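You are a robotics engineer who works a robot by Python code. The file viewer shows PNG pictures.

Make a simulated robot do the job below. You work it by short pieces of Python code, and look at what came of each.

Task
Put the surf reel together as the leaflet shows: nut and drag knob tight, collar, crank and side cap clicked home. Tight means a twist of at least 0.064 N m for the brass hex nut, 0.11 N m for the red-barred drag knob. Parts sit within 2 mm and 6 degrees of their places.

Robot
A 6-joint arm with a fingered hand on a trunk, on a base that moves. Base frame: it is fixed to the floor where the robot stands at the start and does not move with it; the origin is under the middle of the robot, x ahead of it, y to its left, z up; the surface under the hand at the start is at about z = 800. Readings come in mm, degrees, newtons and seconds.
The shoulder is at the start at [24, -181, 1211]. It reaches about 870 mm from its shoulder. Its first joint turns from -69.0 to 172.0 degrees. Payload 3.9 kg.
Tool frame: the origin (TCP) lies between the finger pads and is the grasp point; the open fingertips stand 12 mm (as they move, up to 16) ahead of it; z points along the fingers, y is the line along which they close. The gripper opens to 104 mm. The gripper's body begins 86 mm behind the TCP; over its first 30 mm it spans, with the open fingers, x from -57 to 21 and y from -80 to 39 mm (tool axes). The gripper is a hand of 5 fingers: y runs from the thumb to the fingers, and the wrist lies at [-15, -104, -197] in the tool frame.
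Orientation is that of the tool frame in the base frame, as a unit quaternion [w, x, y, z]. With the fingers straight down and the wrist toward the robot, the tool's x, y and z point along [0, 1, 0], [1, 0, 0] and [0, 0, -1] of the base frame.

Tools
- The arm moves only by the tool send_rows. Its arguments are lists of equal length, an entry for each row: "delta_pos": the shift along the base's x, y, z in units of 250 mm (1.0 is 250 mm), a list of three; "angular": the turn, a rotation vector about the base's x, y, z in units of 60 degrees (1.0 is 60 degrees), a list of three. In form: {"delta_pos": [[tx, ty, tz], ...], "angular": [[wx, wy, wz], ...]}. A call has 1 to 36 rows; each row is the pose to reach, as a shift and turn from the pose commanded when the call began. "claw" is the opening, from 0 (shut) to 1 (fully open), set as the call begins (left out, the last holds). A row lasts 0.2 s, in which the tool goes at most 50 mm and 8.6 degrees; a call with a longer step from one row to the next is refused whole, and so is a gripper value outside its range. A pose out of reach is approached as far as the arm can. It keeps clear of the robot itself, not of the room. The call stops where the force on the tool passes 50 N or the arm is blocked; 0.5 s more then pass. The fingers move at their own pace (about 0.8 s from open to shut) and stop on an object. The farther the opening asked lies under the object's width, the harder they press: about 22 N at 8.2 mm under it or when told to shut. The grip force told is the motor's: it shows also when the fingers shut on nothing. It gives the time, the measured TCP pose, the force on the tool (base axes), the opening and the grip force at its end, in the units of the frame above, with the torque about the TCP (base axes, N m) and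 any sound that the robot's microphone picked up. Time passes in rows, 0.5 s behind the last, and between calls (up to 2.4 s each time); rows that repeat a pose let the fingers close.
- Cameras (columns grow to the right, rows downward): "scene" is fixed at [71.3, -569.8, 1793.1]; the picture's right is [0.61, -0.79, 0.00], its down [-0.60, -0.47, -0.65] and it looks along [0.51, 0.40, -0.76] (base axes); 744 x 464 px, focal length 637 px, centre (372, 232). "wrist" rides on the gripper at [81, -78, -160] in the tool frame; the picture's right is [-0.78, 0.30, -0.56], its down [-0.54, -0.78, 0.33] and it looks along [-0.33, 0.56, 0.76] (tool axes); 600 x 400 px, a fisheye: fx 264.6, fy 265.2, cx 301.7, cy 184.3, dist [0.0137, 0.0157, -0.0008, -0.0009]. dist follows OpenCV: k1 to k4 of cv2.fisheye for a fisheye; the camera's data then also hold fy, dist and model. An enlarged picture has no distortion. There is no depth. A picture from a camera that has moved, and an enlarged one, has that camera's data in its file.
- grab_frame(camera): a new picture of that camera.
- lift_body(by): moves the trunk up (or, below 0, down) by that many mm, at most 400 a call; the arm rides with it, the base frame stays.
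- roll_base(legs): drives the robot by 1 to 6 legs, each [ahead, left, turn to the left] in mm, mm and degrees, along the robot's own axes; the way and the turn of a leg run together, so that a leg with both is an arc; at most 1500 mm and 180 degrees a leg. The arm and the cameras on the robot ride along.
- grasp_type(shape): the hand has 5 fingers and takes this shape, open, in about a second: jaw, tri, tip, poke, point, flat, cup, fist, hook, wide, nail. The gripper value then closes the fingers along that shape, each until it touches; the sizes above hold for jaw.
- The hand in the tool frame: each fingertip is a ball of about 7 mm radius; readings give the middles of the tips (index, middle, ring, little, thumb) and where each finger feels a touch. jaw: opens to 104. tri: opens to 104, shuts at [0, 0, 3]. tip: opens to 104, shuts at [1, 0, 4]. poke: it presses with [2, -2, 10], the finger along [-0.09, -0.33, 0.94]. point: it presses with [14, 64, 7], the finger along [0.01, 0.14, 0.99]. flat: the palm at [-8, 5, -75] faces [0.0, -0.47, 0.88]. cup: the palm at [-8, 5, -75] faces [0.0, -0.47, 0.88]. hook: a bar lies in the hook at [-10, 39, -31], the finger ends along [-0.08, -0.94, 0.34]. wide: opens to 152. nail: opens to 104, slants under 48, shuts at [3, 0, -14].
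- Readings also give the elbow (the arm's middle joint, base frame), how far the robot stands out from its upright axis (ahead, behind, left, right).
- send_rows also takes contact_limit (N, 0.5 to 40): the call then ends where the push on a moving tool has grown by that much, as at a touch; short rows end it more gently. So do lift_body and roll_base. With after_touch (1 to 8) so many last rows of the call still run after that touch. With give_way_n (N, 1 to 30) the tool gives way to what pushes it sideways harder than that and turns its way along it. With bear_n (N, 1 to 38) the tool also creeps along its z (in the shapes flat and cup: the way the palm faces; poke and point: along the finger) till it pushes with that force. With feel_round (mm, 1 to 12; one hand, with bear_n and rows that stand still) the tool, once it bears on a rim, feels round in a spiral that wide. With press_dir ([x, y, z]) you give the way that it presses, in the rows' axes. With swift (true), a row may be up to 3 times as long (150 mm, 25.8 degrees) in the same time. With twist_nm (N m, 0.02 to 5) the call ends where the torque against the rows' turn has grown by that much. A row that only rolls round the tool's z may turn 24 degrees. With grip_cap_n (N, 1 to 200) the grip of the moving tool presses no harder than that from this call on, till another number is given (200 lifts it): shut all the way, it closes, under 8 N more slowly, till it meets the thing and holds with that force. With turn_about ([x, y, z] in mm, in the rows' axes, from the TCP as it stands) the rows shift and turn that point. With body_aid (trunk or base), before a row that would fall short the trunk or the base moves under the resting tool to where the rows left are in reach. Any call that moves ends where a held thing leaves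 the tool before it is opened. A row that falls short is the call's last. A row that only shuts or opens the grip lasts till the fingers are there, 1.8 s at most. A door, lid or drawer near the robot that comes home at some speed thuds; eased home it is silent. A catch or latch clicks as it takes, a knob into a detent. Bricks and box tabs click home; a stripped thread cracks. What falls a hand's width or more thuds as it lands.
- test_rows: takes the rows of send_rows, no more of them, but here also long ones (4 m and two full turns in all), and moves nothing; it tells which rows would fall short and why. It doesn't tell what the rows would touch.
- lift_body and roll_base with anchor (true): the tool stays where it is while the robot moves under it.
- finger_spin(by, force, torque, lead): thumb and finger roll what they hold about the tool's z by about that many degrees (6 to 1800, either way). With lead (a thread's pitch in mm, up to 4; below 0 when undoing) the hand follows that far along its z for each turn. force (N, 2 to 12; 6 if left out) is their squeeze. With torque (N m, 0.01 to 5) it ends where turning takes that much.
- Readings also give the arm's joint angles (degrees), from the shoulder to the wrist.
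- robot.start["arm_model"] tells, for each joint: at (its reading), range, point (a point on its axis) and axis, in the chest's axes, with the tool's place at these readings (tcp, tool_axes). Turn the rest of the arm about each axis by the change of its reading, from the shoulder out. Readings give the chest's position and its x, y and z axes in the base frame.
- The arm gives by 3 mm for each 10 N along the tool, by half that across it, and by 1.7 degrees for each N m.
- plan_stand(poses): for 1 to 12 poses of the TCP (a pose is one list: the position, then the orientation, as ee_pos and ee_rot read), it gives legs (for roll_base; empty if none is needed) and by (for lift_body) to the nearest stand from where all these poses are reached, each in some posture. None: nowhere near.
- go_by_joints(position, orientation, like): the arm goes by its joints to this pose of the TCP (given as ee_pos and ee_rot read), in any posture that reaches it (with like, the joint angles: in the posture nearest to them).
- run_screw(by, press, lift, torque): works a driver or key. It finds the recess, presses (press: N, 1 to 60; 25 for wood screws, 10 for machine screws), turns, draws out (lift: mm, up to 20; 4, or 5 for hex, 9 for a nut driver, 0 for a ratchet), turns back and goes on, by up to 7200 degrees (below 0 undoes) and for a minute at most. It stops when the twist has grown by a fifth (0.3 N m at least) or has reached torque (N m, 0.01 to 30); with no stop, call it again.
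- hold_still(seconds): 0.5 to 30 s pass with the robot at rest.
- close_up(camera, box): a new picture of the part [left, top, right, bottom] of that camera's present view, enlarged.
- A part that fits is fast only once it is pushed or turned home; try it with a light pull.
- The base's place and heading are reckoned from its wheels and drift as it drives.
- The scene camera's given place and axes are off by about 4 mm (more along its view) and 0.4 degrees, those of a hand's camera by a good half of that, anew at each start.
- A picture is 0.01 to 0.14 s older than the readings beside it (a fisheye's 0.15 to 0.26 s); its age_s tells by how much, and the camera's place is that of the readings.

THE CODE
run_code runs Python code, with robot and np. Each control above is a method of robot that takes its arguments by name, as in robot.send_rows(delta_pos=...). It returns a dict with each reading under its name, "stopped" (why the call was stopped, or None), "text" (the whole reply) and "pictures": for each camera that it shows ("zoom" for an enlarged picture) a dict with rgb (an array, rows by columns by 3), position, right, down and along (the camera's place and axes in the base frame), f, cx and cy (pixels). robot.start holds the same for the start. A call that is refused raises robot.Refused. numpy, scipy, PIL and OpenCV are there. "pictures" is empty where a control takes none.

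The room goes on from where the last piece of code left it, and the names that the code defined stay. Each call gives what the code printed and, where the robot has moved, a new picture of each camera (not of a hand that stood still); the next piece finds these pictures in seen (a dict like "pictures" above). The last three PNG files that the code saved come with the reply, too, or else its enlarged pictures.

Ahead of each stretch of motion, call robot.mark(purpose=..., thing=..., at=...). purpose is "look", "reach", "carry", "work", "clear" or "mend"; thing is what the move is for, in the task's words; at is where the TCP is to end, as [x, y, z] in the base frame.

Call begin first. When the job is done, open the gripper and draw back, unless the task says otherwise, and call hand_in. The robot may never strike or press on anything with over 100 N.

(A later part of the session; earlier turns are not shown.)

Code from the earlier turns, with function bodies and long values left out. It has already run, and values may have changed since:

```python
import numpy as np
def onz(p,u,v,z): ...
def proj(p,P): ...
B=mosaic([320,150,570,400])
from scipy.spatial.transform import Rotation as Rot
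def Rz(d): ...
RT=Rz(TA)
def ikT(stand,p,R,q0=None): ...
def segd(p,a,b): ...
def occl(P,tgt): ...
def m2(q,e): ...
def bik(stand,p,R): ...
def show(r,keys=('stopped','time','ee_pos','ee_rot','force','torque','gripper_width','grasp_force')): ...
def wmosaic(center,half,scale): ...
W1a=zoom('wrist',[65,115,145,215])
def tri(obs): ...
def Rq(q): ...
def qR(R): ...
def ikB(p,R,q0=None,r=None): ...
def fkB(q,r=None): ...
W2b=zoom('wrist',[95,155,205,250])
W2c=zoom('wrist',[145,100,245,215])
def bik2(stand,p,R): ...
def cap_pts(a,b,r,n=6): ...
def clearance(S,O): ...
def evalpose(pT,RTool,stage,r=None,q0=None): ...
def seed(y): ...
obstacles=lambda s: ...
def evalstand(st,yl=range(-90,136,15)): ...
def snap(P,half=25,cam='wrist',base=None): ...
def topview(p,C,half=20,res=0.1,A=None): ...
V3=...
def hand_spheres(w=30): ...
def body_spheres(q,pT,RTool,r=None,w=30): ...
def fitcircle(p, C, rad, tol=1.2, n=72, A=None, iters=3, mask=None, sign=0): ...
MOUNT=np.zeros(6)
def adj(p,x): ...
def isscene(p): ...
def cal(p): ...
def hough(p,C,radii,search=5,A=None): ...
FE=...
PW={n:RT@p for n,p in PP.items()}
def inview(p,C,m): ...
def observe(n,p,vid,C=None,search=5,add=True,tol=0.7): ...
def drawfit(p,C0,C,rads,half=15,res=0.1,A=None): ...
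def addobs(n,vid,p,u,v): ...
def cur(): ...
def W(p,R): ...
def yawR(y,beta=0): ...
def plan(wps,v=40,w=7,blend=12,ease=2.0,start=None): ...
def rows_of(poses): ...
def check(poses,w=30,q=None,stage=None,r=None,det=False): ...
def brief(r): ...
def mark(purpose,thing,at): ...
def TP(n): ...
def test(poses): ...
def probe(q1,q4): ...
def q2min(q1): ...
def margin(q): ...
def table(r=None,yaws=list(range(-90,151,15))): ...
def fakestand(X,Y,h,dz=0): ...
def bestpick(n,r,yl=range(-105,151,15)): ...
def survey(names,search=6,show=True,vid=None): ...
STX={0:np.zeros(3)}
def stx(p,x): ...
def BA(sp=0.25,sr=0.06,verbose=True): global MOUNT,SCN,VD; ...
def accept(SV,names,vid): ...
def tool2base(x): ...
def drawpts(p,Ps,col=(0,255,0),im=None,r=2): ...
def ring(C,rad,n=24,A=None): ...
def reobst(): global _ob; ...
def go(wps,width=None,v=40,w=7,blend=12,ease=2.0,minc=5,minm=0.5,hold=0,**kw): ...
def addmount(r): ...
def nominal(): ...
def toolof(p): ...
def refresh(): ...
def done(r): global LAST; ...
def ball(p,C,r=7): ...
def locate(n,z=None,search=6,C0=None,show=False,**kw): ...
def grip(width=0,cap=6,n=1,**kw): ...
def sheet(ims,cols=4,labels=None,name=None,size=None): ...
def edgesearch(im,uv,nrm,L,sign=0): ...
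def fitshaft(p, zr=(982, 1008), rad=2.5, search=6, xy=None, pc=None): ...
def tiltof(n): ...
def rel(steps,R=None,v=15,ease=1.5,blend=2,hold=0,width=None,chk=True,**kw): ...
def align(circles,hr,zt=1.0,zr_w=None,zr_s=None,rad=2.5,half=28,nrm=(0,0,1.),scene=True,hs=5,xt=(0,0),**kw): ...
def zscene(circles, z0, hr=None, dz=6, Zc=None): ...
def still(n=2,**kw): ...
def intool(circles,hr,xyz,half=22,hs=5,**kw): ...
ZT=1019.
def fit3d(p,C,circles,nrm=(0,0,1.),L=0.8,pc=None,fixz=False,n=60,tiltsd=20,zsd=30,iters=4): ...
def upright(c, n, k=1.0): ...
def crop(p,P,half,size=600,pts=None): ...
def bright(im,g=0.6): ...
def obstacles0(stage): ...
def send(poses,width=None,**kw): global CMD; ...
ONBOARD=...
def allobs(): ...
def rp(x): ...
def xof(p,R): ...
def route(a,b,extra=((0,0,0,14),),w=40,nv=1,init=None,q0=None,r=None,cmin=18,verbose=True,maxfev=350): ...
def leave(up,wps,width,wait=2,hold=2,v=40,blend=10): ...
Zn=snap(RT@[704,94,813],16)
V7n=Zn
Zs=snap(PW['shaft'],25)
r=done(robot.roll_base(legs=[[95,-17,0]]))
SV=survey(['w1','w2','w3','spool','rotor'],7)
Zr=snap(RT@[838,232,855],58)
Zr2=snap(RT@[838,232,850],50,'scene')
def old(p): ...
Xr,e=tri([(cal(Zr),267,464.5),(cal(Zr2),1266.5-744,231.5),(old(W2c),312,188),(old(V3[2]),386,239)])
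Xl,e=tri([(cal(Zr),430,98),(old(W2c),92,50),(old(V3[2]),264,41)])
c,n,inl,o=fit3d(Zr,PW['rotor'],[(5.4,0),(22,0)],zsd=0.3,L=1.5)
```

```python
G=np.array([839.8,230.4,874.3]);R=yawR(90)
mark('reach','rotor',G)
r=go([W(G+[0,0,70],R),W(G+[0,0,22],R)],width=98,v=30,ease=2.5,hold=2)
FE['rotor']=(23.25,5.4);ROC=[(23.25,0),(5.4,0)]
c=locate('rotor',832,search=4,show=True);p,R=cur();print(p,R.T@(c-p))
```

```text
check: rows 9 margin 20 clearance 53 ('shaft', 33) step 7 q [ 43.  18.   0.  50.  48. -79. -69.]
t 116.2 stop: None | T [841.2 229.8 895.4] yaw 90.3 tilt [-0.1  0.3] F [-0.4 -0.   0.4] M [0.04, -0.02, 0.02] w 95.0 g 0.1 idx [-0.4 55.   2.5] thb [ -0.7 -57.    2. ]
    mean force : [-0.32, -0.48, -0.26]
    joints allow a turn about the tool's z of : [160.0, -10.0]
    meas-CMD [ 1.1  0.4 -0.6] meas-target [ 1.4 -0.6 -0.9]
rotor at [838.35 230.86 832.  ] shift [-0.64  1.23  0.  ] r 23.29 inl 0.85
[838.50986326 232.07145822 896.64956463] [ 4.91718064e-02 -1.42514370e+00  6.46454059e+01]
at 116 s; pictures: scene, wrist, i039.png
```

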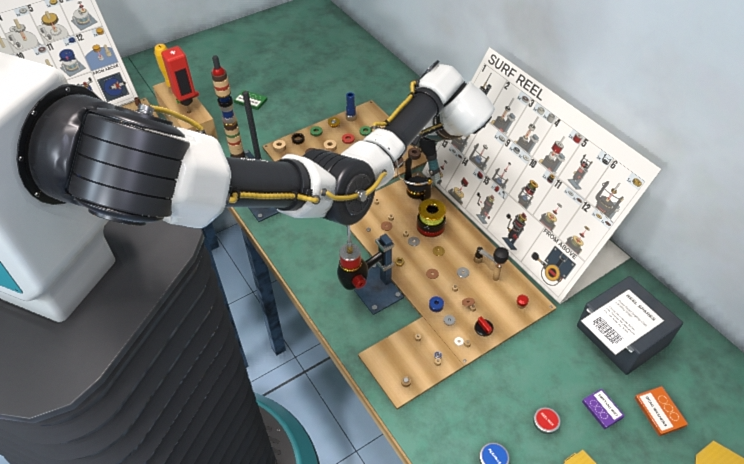

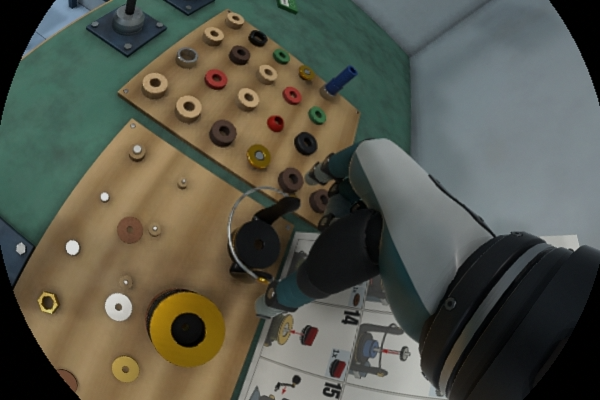

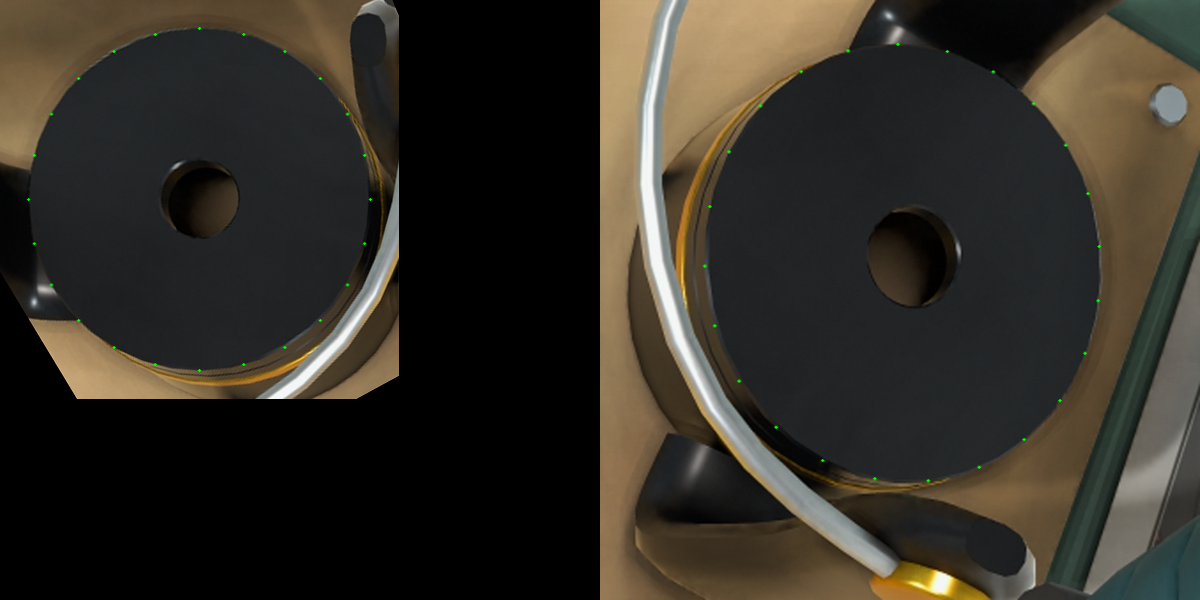

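```python
r=rel([[0,0,-22.3]],v=10,hold=1)
r=grip(0,12)
t=intool(ROC,FE['rotor'],[0,-1,42],half=60,zsd=0.3)
Zc=snap(RT@[838,232,855],50,'scene');sheet([bright(intool.im),Zc['rgb']],2)
```

```text
t 117.3 stop: None | T [839.3 229.3 873.7] yaw 90.3 tilt [-0.1  0.3] F [ 0.1  0.6 -0.7] M [-0.01, 0.01, -0.02] w 95.0 g 0.0 idx [-0.4 55.   2.5] thb [ -0.7 -57.    2. ]
    joints allow a turn about the tool's z of : [150.0, 0.0]
    meas-CMD [-0.8 -0.1  0. ] meas-target [ 0.8 -2.8 -0.6]
t 119.6 stop: None | T [839.5 229.  873.9] yaw 90.2 tilt [-0.   0.2] F [-0.2 -0.7 -0.4] M [0.01, -0.01, -0.04] w 73.7 g 12.3 idx [ 0.3 33.6  4.5] thb [  0.3 -51.4   4.1]
    mean force : [0.16, 0.04, -0.05]
    touch : [[1.3, 30.6, 4.7], None, None, None, [0.7, -47.4, 0.1]]
    joints allow a turn about the tool's z of : [150.0, 0.0]
tool [-2.31 -2.95 41.99] table [840.42 228.35 832.21] tilt [ 0.5 -5.3] inl 0.71
at 120 s; pictures: scene, wrist, i040.png
```

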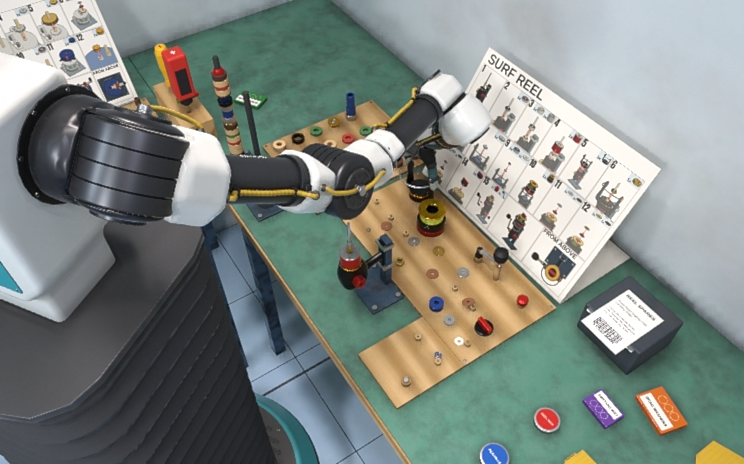

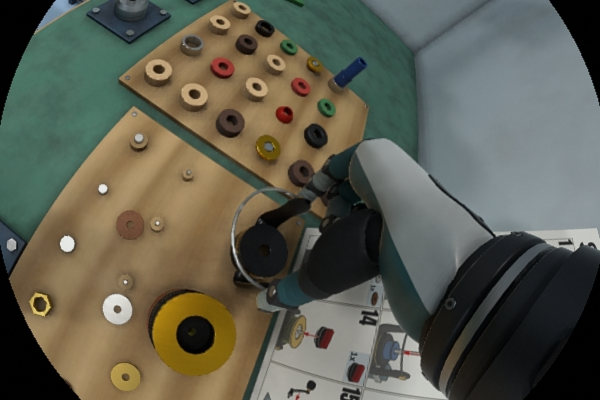

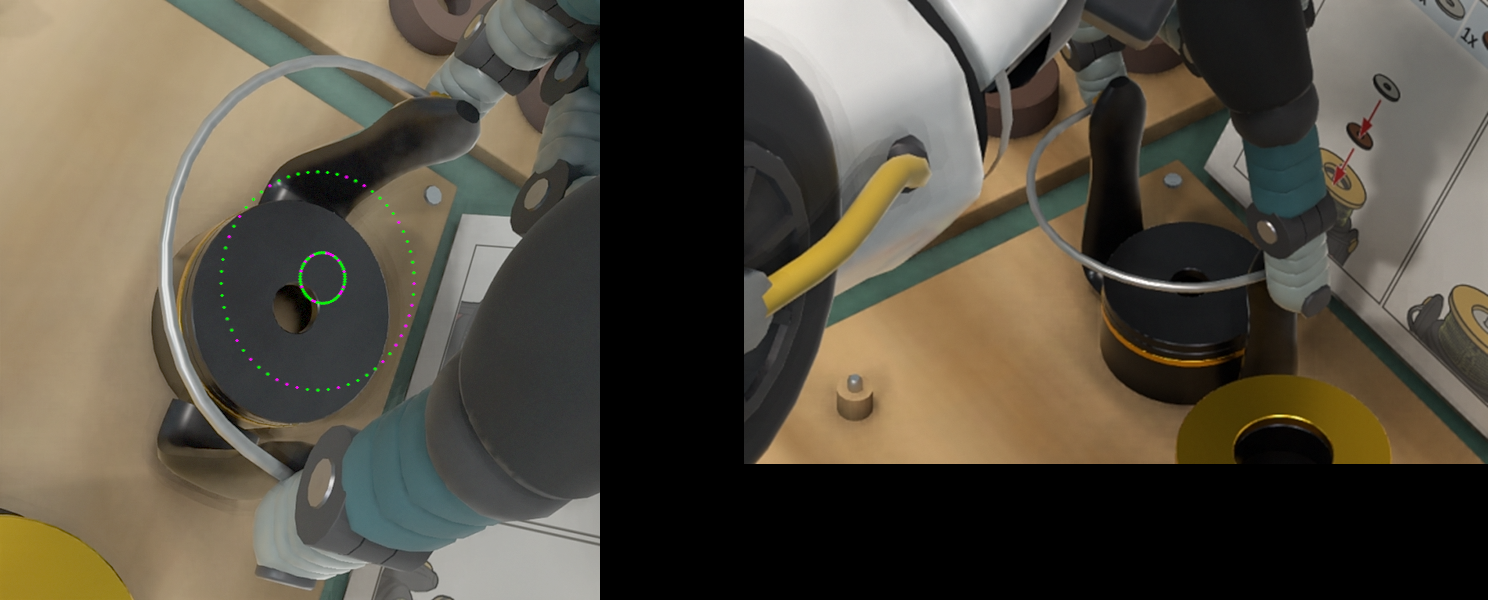

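```python
t=intool(ROC,FE['rotor'],[0,-9,42],half=45,zsd=0.3);im0=intool.im
mark('carry','rotor',[582,76,992])
r=rel([[0,0,35]],v=12,ease=2,hold=1)
t=intool(ROC,FE['rotor'],t,half=45,zsd=0.3);sheet([bright(im0),bright(intool.im)],2)
```

```text
tool [  1.04 -11.7   41.99] table [837.08 219.6  832.18] tilt [ 0.3 -0.7] inl 0.80
t 121.0 stop: None | T [841.5 229.9 908.4] yaw 90.2 tilt [0.1 0.4] F [-0.4  0.1 -0.8] M [0.04, -0.01, 0.02] w 73.0 g 11.9 idx [ 1.  33.8  4.4] thb [ -0.1 -52.3   3. ]
    touch : [[1.4, 29.4, 4.1], None, None, None, [1.7, -46.7, -0.1]]
    joints allow a turn about the tool's z of : [160.0, -10.0]
    meas-CMD [ 1.4  0.5 -0.3] meas-target [ 3.4 -1.3 -0.8]
tool [  2.61 -11.94  41.99] table [837.09 218.95 867.87] tilt [2.5 0.5] inl 0.86
at 121 s; pictures: scene, wrist, i041.png
```

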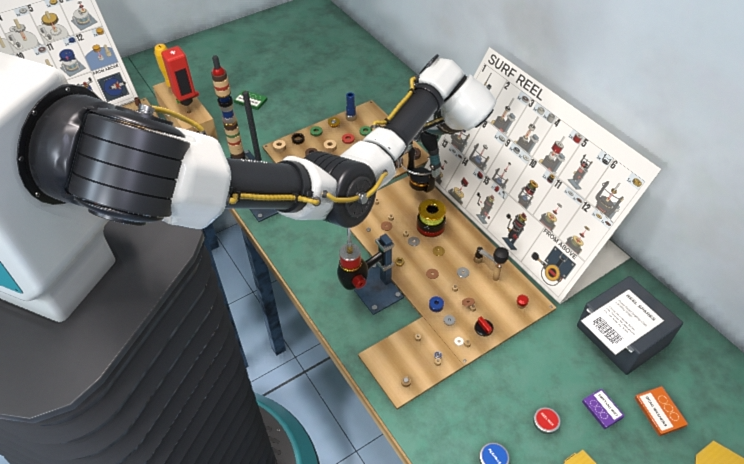

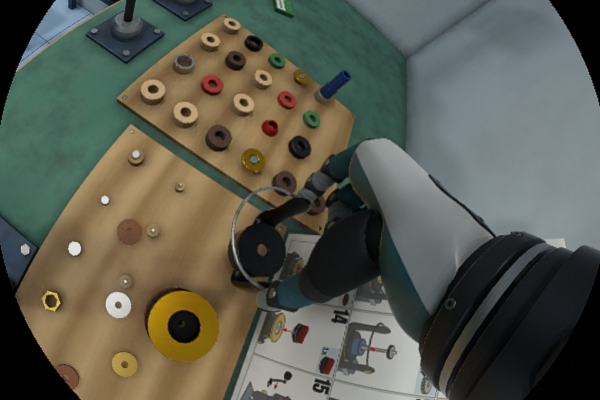

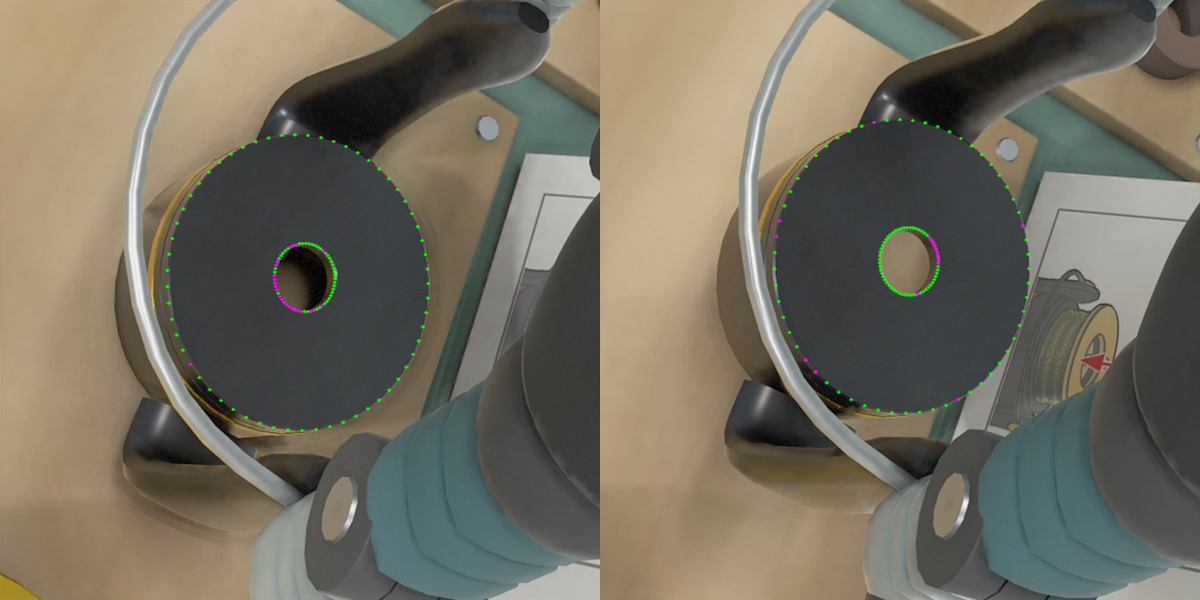

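```python
ONBOARD.pop('rotorb',None);p,R=cur()
r=go([W([825,220,1015],R)],v=30,ease=2.5)
r=done(robot.roll_base(legs=[[-95,17,0]]));CMD=cur()[0];print(r['robot x, y, heading'])
t=intool(ROC,FE['rotor'],t,half=45,zsd=0.3)
SV=survey(['w1','w2','w3','w4','w5','blue'],6)
```

```text
check: rows 7 margin 20 clearance 52 ('shaft', 33) step 6 q [ 39.  23.   0.  76.  52. -95. -52.]
t 122.9 stop: None | T [ 827.   217.3 1013.5] yaw 90.2 tilt [-0.1  0.3] F [-0.9  0.7  0.1] M [0.01, 0.0, 0.0] w 73.0 g 12.1 idx [ 1.  33.8  4.4] thb [ -0.1 -52.3   3. ]
    touch : [[0.8, 30.5, 4.9], None, None, None, [0.6, -46.9, 0.5]]
    joints allow a turn about the tool's z of : [190.0, -40.0]
    meas-CMD [ 1.6 -1.4 -0.3] meas-target [ 2.  -2.7 -1.5]
t 124.6 stop: None | T [ 739.9  177.1 1015.3] yaw 90.2 tilt [0.2 0. ] F [-0.1 -0.3 -0.2] M [-0.01, 0.02, 0.05] w 72.7 g 12.1 idx [ 1.  33.8  4.4] thb [ -0.1 -52.3   3. ]
    touch : [[1.2, 29.5, 4.0], None, None, None, [1.3, -46.8, -0.3]]
[132.5, 77.9, 15.3]
tool [  3.23 -12.22  41.99] table [735.81 167.47 972.17] tilt [2.8 0.7] inl 0.85
w1 shift [0.75 1.97 0.  ] r 12.00 inl 0.85
w2 shift [0.79 2.64 0.  ] r 11.78 inl 0.88
w3 shift [0.67 2.85 0.  ] r 11.78 inl 0.94
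w4 shift [1.03 2.92 0.  ] r 11.91 inl 0.79
w5 shift [0.68 3.27 0.  ] r 11.83 inl 0.94
blue shift [1.21 3.1  0.  ] r 4.75 inl 0.90
at 125 s; pictures: scene, wrist, i042.png
```

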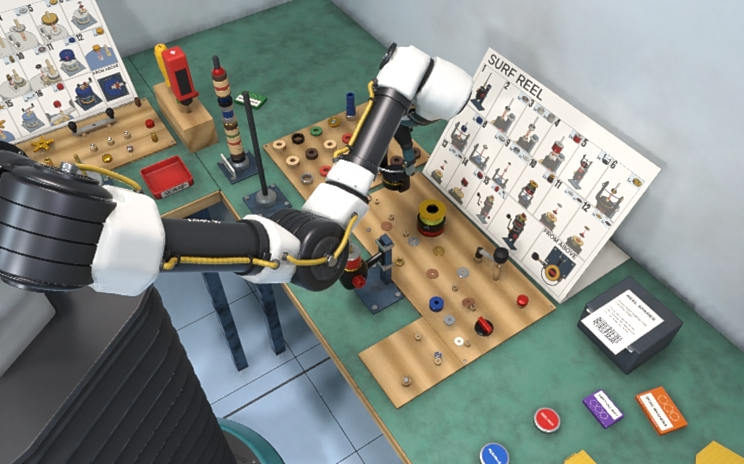

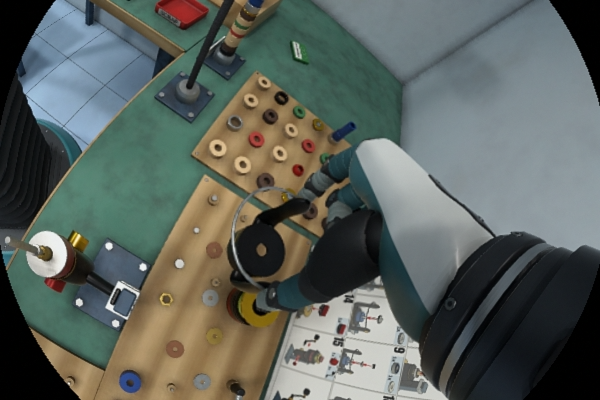

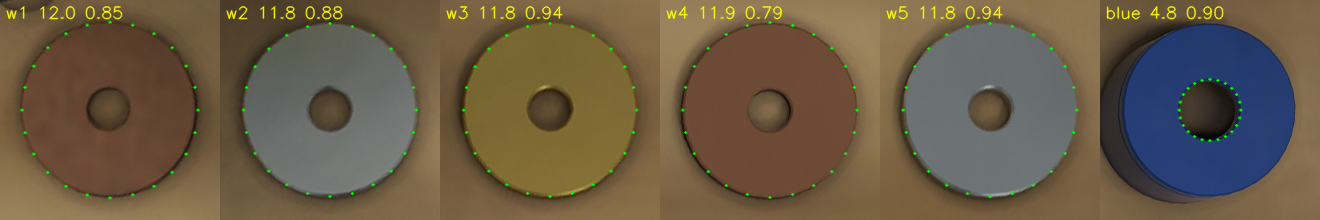

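```python
CURST=3;STX[1]=np.zeros(3);accept(SV,list(SV),'v8');BA(0.7,0.1,verbose=False);SH=TP('shaft')[:2];reobst();print(SH,MOUNT.round(2),STX)
p,R0_=cur();R=yawR(110);T=np.r_[SH+[0,1.5]-(R@t)[:2],ZT+66.5+8]
A_=W(p,R0_);B_=W(T+[0,0,6],R)
wp=route(A_,B_,extra=[(3,-12,54,26),(25,-12,10,22),(3,-48,40,10),(3,25,40,10)],w=80,nv=1,init=[[650,130,1100,100]],cmin=10)
mark('carry','rotor',np.r_[T[:2],992])
r=go(wp+[W(T-[0,0,20],R)],v=25,hold=2,ease=3,blend=6,minc=0)
refresh();Zf=snap(tool2base([3,-12,60]),55);Zc=snap(np.r_[PW['shaft'][:2],1020],50,'scene');sheet([bright(Zf['rgb']),Zc['rgb']],2)
```

```text
[582.91230559  74.18335799] [-0.32  1.79 -1.01  0.08 -0.05 -0.39] {0: array([ 3.8691743 , -0.27807906,  0.23846021]), 1: array([2.18421633, 1.83722113, 0.09883837])}
route [[609.0, 103.0, 1111.0, 110.0]] len 292 pen 2 margin 11 clear -2 q2max 60
check: rows 15 margin 11 clearance 83 ('shaft', 21) step 7 q [ 11.  57.   0. 119.  93. -89. -43.]
t 128.3 stop: None | T [ 583.3   86.8 1072.8] yaw 109.8 tilt [-0.2  0.2] F [-0.2 -0.3 -0.5] M [0.01, 0.0, -0.01] w 72.6 g 12.0 idx [ 1.  33.8  4.4] thb [ -0.1 -52.3   3. ]
    mean force : [-0.1, -0.25, -0.68]
    touch : [[1.0, 28.7, 4.2], None, None, None, [0.3, -46.8, -0.7]]
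    joints allow a turn about the tool's z of : [30.0, -20.0]
    meas-CMD [ 0.5  1.2 -1.8] meas-target [ 1.5 -1.4 -0.7]
at 128 s; pictures: scene, wrist, i043.png
```

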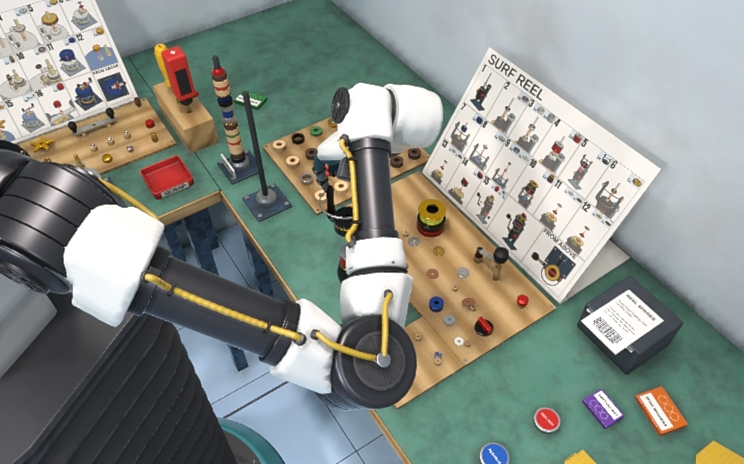

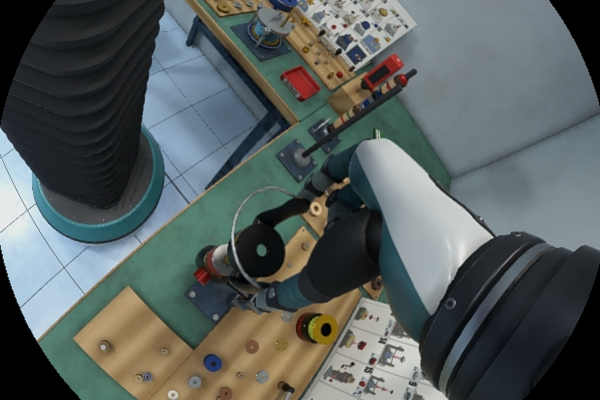

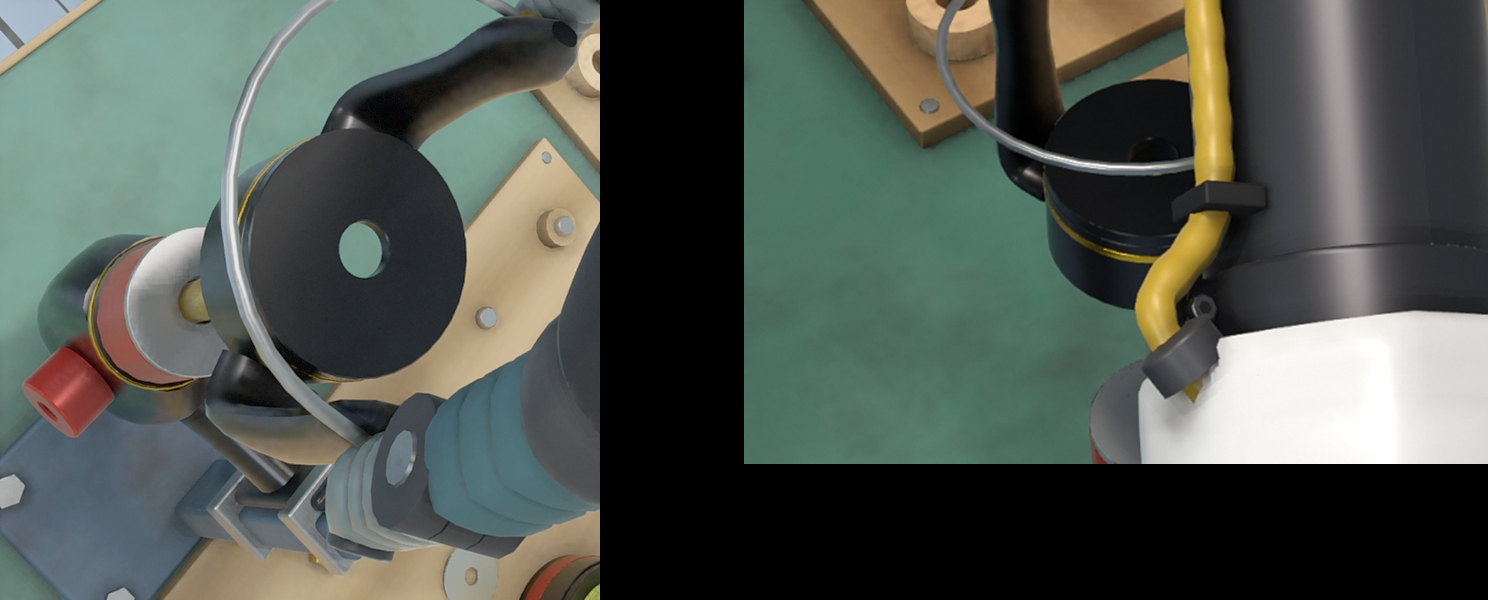

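```python
def sceneplane():
    s=fitshaft(B,(978,1008));return s[0],s[1]
def refcircle(circles,z,hr=None,half=30,hs=5,**kw):
    C=np.r_[PW['shaft'][:2],z];Z=snap(C,half);C0=hough(cal(Z),C,hr or [c[0] for c in circles],hs)
    c,n,inl,o=fit3d(Z,C0,circles,zsd=0.3,tiltsd=0.3,**kw);print('ref',(RT.T@c).round(2),'inl %.2f scale %.3f'%(inl,fit3d.scale));return RT.T@c,o
def scenelat(circles,hr,cw,nw,hs=6):
    Zc=snap(cw,30,'scene');C0=hough(cal(Zc),cw,hr,hs);cs,ns,inl,o=fit3d(Zc,C0,circles,nw,fixz=True,tiltsd=0.5)
    P,n=sceneplane();print('scene lateral %.2f along'%(n@(cs-P)),(RT.T@n).round(2),'inl %.2f'%inl);return n@(cs-P),RT.T@n,o
t=intool(ROC,FE['rotor'],t,half=35,zsd=0.3);c=intool.c;o1=intool.im
cr,o2=refcircle([(17.75,0,lambda a:(a>140)&(a<345))],945.5)
print('offset by wrist',(c-cr)[:2].round(2))
ds,ns,o3=scenelat([(23.25,0,lambda a:(a>0)&(a<230)),(5.4,0)],FE['rotor'],RT@c,intool.n)
print('wrist offset along scene normal',ns[:2]@(c-cr)[:2])
sheet([bright(o1),o2,bright(o3)],3)
```

```text
tool [  3.15 -12.63  41.99] table [ 582.69   74.83 1030.25] tilt [2.3 1.6] inl 0.70
ref [581.63  72.22 945.5 ] inl 0.94 scale 0.996
offset by wrist [1.06 2.6 ]
scene lateral -0.06 along [-0.88  0.48  0.  ] inl 0.83
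wrist offset along scene normal 0.3192409207461175
at 128 s; pictures: i044.png
```

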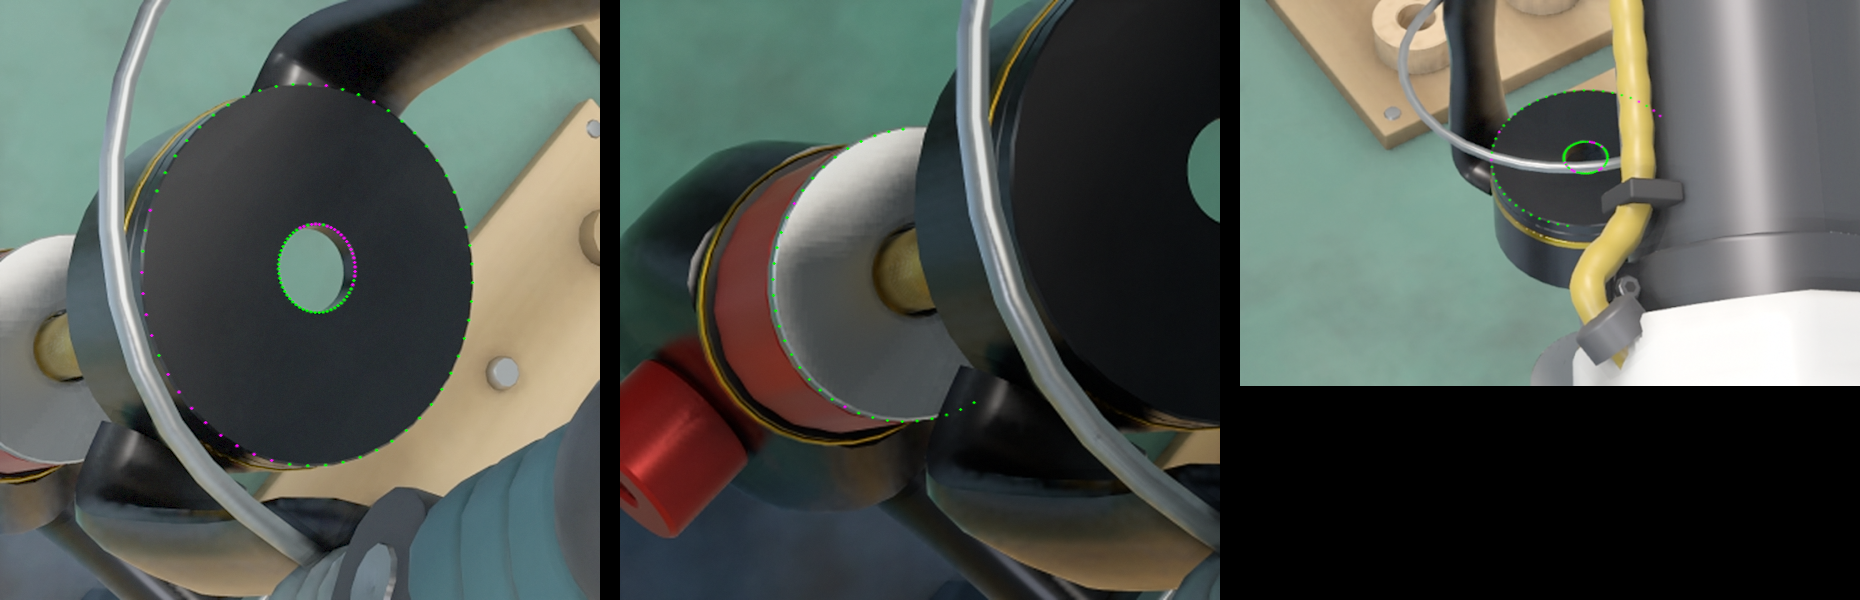

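```python
def partpose(c,n,cdes,dyaw=0,k=0.8):
    p,R=cur();Q=Rz(dyaw)@Rot.from_rotvec(np.cross(n,[0,0,1.])*k).as_matrix()
    return W(np.array(cdes,float)+Q@(p-c),Q@R)
n=RT.T@intool.n;cx=c[:2]-[1.1,2.2]
wps=[partpose(c,n,[*cx,c[2]-3]),partpose(c,n,[*cx,1010]),partpose(c,n,[*cx,997],-10),partpose(c,n,[*cx,984],-20)]
r=go(wps,v=6,w=4,blend=1.5,ease=1,hold=2,minc=-20,contact_limit=4)
t=intool(ROC,FE['rotor'],t,half=42,zsd=0.3);c=intool.c;o1=intool.im
s1=fitshaft(intool.Z,(986,1000));print('wrist lateral',s1[1]@(RT@c-s1[0]),RT.T@s1[1],s1[2])
cr,o2=refcircle([(19,0,lambda a:(a>170)&(a<310))],918.3,half=45)
print('offset by wrist',(c-cr)[:2].round(2))
Zc=snap(RT@c,45,'scene')
sheet([bright(o1),o2,bright(Zc['rgb'])],3)
```

```text
check: rows 12 margin 19 clearance 41 ('shaft', 21) step 4 q [ -6.  63.   0. 125.  78. -65. -26.]
t 130.9 stop: None | T [ 584.6   85.1 1027.1] yaw 90.2 tilt [2.6 0.7] F [-0.1 -1.1 -0.2] M [-0.01, 0.0, 0.01] w 72.0 g 12.3 idx [ 0.1 33.1  3.5] thb [ -0.3 -52.7   2.9]
    mean force : [0.26, -0.15, -0.82]
    touch : [[0.8, 28.5, 4.7], None, None, None, [1.0, -48.4, -0.7]]
    joints allow a turn about the tool's z of : [150.0, -50.0]
    meas-CMD [ 0.1  2.4 -1.5] meas-target [1.5 0.3 0.9]
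tool [  2.96 -13.05  41.99] table [582.71  73.63 984.15] tilt [-0.2  0.1] inl 0.91
wrist lateral -0.3459120434682181 [-0.63921951  0.76902433  0.        ] 2.5500000000000003
ref [580.97  72.76 918.3 ] inl 1.00 scale 1.015
offset by wrist [1.74 0.87]
at 131 s; pictures: scene, wrist, i045.png
```

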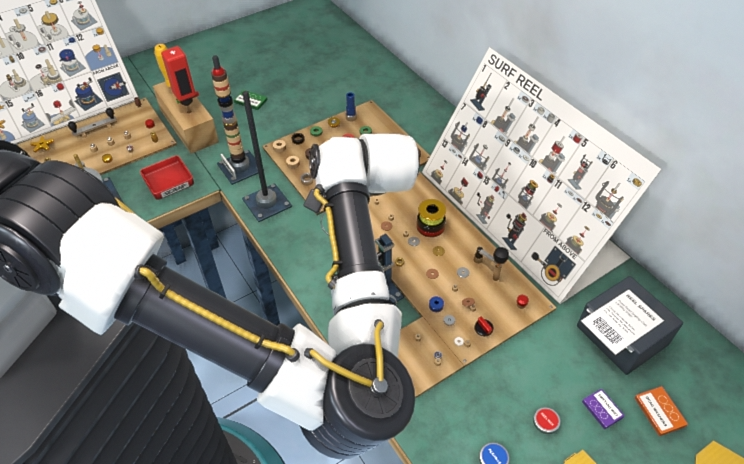

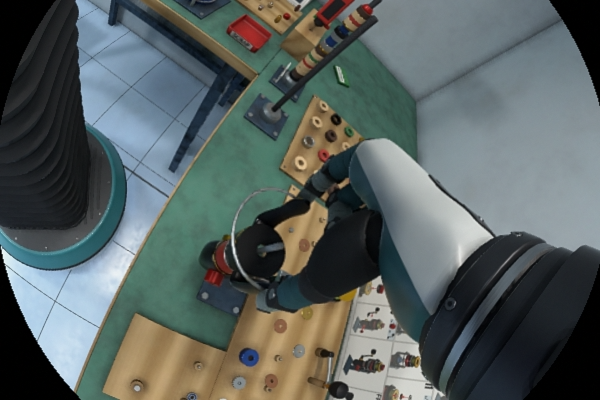

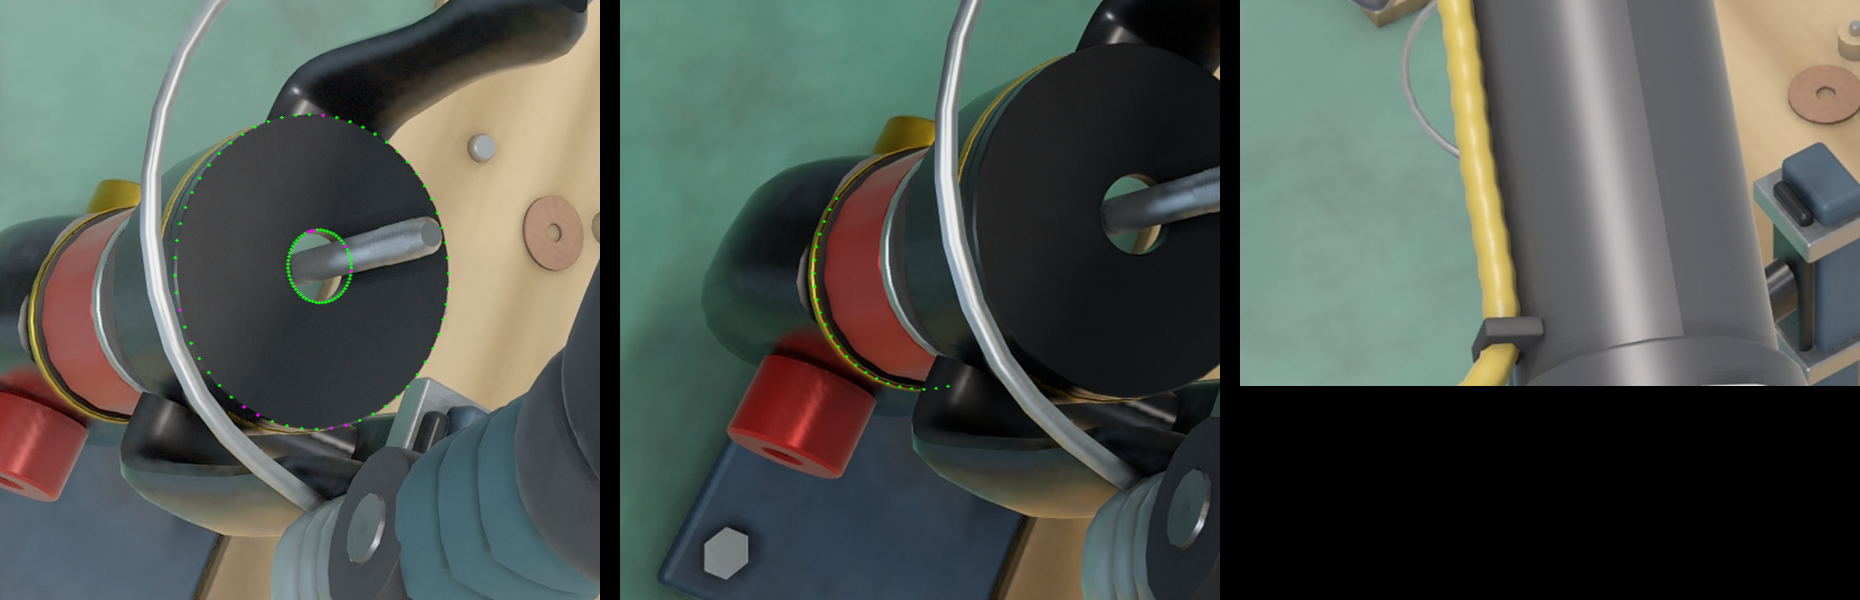

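```python
def tipxy(z=None,show=True):
    z=ZT if z is None else z
    C=np.r_[PW['shaft'][:2],z];Z=snap(C,10);pc=cal(Z);C0=hough(pc,C,[1.75],5)
    c,rad,rms,inl=fitcircle(pc,C0,1.75,0.4);tipxy.im=drawfit(pc,c,c,rad,8,0.04);print('tip',(RT.T@c).round(2),'r %.2f inl %.2f'%(rad,inl));return RT.T@c
tp_=tipxy(1018.8);print('offset by tip',(c-tp_)[:2].round(2));sheet([bright(tipxy.im)])
```

```text
tip [ 580.9    72.68 1018.8 ] r 1.84 inl 0.86
offset by tip [1.81 0.95]
at 131 s; pictures: i046.png
```

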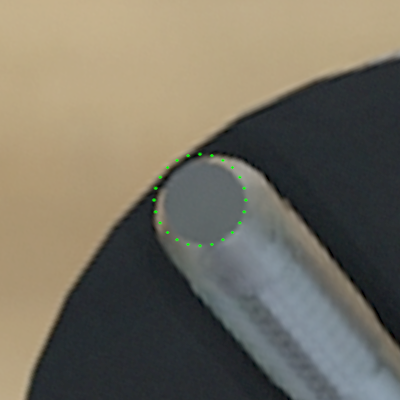

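```python
d=np.array([-1.5,-0.8,0])
r=rel([d+[0,0,-2],d+[0,0,-38]],v=4,ease=1,blend=0.5,contact_limit=4)
t=intool(ROC,FE['rotor'],t,half=45,zsd=0.3);c=intool.c;sheet([bright(intool.im)])
```

```text
t 133.4 stop: None | T [583.9  82.5 990.8] yaw 90.2 tilt [2.6 0.7] F [0.1 1.7 2.9] M [-0.03, -0.02, -0.01] w 72.0 g 12.1 idx [ 0.1 33.1  3.5] thb [ -0.3 -52.7   2.9]
    touch : [[0.4, 28.9, 4.3], None, None, None, [0.5, -48.6, -1.2]]
    joints allow a turn about the tool's z of : [90.0, -50.0]
    meas-CMD [0.8 0.6 0.2] meas-target [ 1.5 -2.9  2.4]
tool [  3.08 -13.08  41.99] table [579.68  71.71 948.48] tilt [0.5 0.5] inl 0.72
at 133 s; pictures: scene, wrist, i047.png
```

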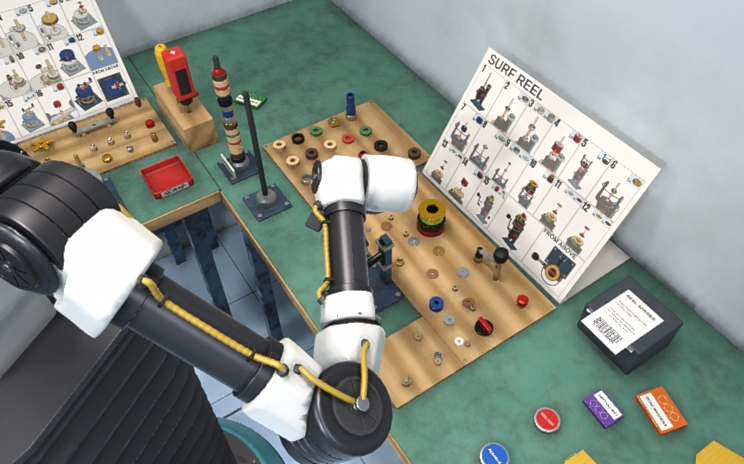

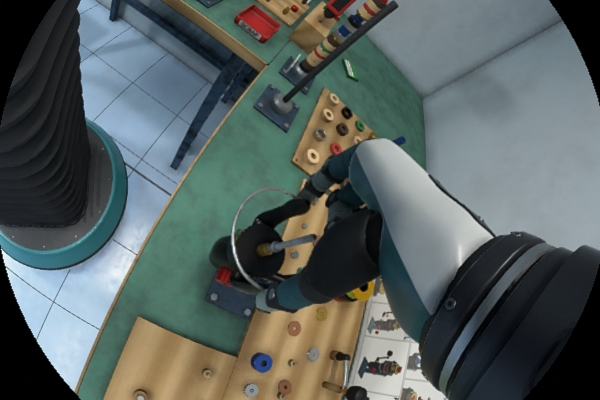

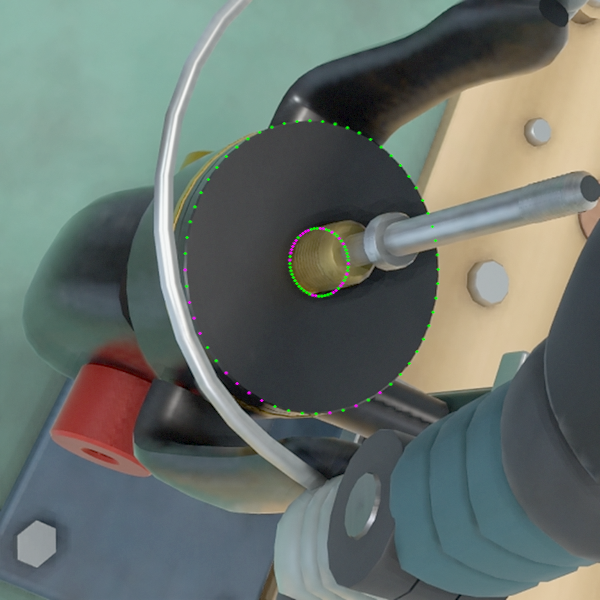

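```python
STAGE=5
def obstacles0(stage):
    X,Y=SH
    O={'shaft':cap_pts((X,Y,930),(X,Y,1017),4,14),'body':cap_pts((X+3,Y,860),(X+3,Y,895),27,4)+cap_pts((X,Y,905),(X,Y,925),19,2)+cap_pts((X+25,Y,895),(X+60,Y,890),7,4),
       'post':cap_pts((X+73,Y-6,810),(X+73,Y-6,917),14,9)+cap_pts((X+73,Y+6,810),(X+73,Y+6,917),14,9),'rod':cap_pts((562,388,810),(562,388,1090),8,25)}
    if stage>=5: O['rotor']=cap_pts((X,Y+34,930),(X,Y+34,989),8,7)+cap_pts((X,Y-34,930),(X,Y-34,989),8,7)+[np.r_[X-44*np.cos(a),Y+39*np.sin(a),988,2] for a in np.linspace(-1.5,1.5,15)]+[np.r_[X,Y,932,24]]
    if stage>=10: O['spool']=cap_pts((X,Y,975),(X,Y,1002),31,3)
    return {k:np.array(v) for k,v in O.items()}
reobst()
# nut from all views
def stp(p,s): return stx(cal(p),STX[s]) if s!=CURST else cal(p)
def tops(p,s,C,h=14): return topview(stp(p,s),C,h,0.08)
obs=[]
for p_,s in ((W2b,0),(V3[1],0),(V7n,1),(B,3),(W1a,0)):
    pc=stp(p_,s);C=hough(pc,RT@[702,94,814],[5.3,8.2],5);C,rad,rms,inl=fitcircle(pc,C,5.2,0.6);obs.append((pc,*proj(pc,C)[0]))
X,e=tri(obs);PW['nut']=X;print('nut',RT.T@X,e)
sheet([topview(o[0],X,13,0.075) for o in obs],5)
nu=TP('nut')
for y in (90,100,111,120):
    print(y,[(round(x[0]),round(x[1]),x[3][1:] if x[3] else None,round(x[2][3])) for x in (evalpose(np.r_[nu[:2],z],yawR(y),6,q0=seed(y)) for z in (800,900))])
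```

```text
nut [701.95801265  93.91180807 812.9310218 ] [0.95, 1.29, 0.27, 0.39, 1.6]
90 [(36, 9, ('post', 13), 55), (32, 24, ('post', 24), 78)]
100 [(37, 11, ('post', 14), 44), (26, 29, ('post', 24), 72)]
111 [(-99, -99, None, 16), (19, 34, ('post', 27), 64)]
120 [(-99, -99, None, 40), (14, 29, ('post', 27), 57)]
at 133 s; pictures: i048.png
```

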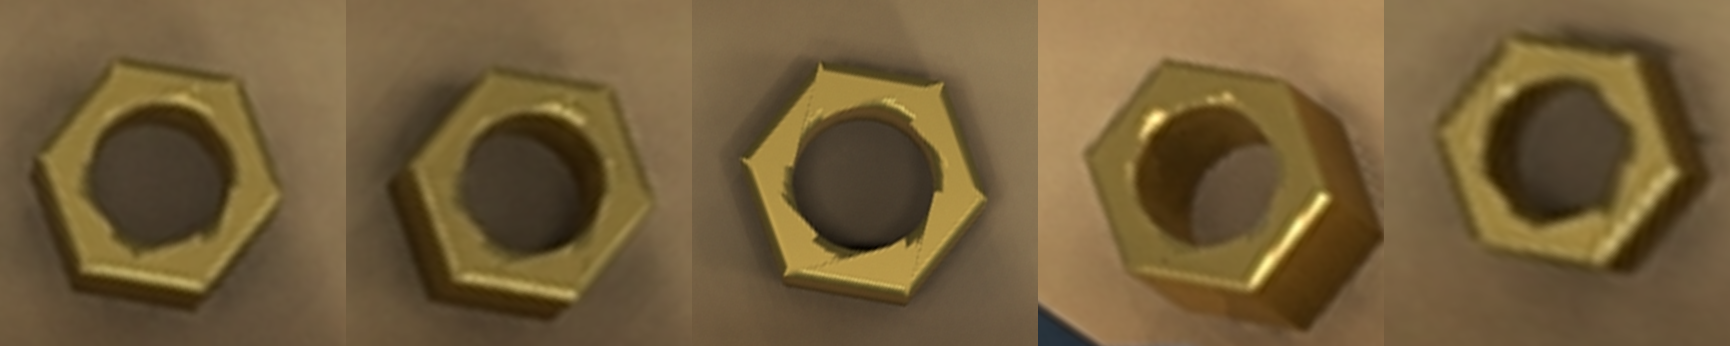

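```python
PW['nut'][2]=814.3;nu=TP('nut');p,R=cur()
mark('clear','rotor',[690,95,1040])
r=leave(W(p+[0,0,48],R),[W([690,95,1040],yawR(98))],100,wait=2,hold=0,blend=8)
r=done(robot.grasp_type(shape='nail'))
Zc=snap(np.r_[PW['shaft'][:2],965],55,'scene');refresh();Zf=snap(np.r_[PW['shaft'][:2],965],55)
sheet([bright(Zc['rgb']),bright(Zf['rgb'])],2)
```

```text
check: rows 4 margin 19 clearance 10 ('shaft', 18) step 5 q [ -7.  63.   0. 125.  78. -64. -27.]
check: rows 5 margin 17 clearance 55 ('shaft', 21) step 13 q [ 26.  40.   0.  94.  74. -98. -50.]
t 141.2 stop: None | T [ 692.2   93.5 1038. ] yaw 98.0 tilt [-0.2 -0.2] F [-0.1  0.4 -0.1] M [0.02, 0.0, 0.01] w 92.2 g 0.0 idx [-0.4 57.2  3.5] thb [ -0.2 -57.1   2. ]
    joints allow a turn about the tool's z of : [150.0, -20.0]
    meas-CMD [ 0.1  0.9 -1.9] meas-target [ 2.2 -1.5 -2. ]
t 142.2 stop: None | T [ 692.5   93.3 1038.1] yaw 97.9 tilt [-0.2 -0.2] F [ 0.6 -0.4 -0.3] M [0.01, 0.0, 0.02] w 100.9 g 0.1 idx [-0.5 58.   2.4] thb [  0.6 -59.1   1.8]
at 142 s; pictures: scene, wrist, i049.png
```

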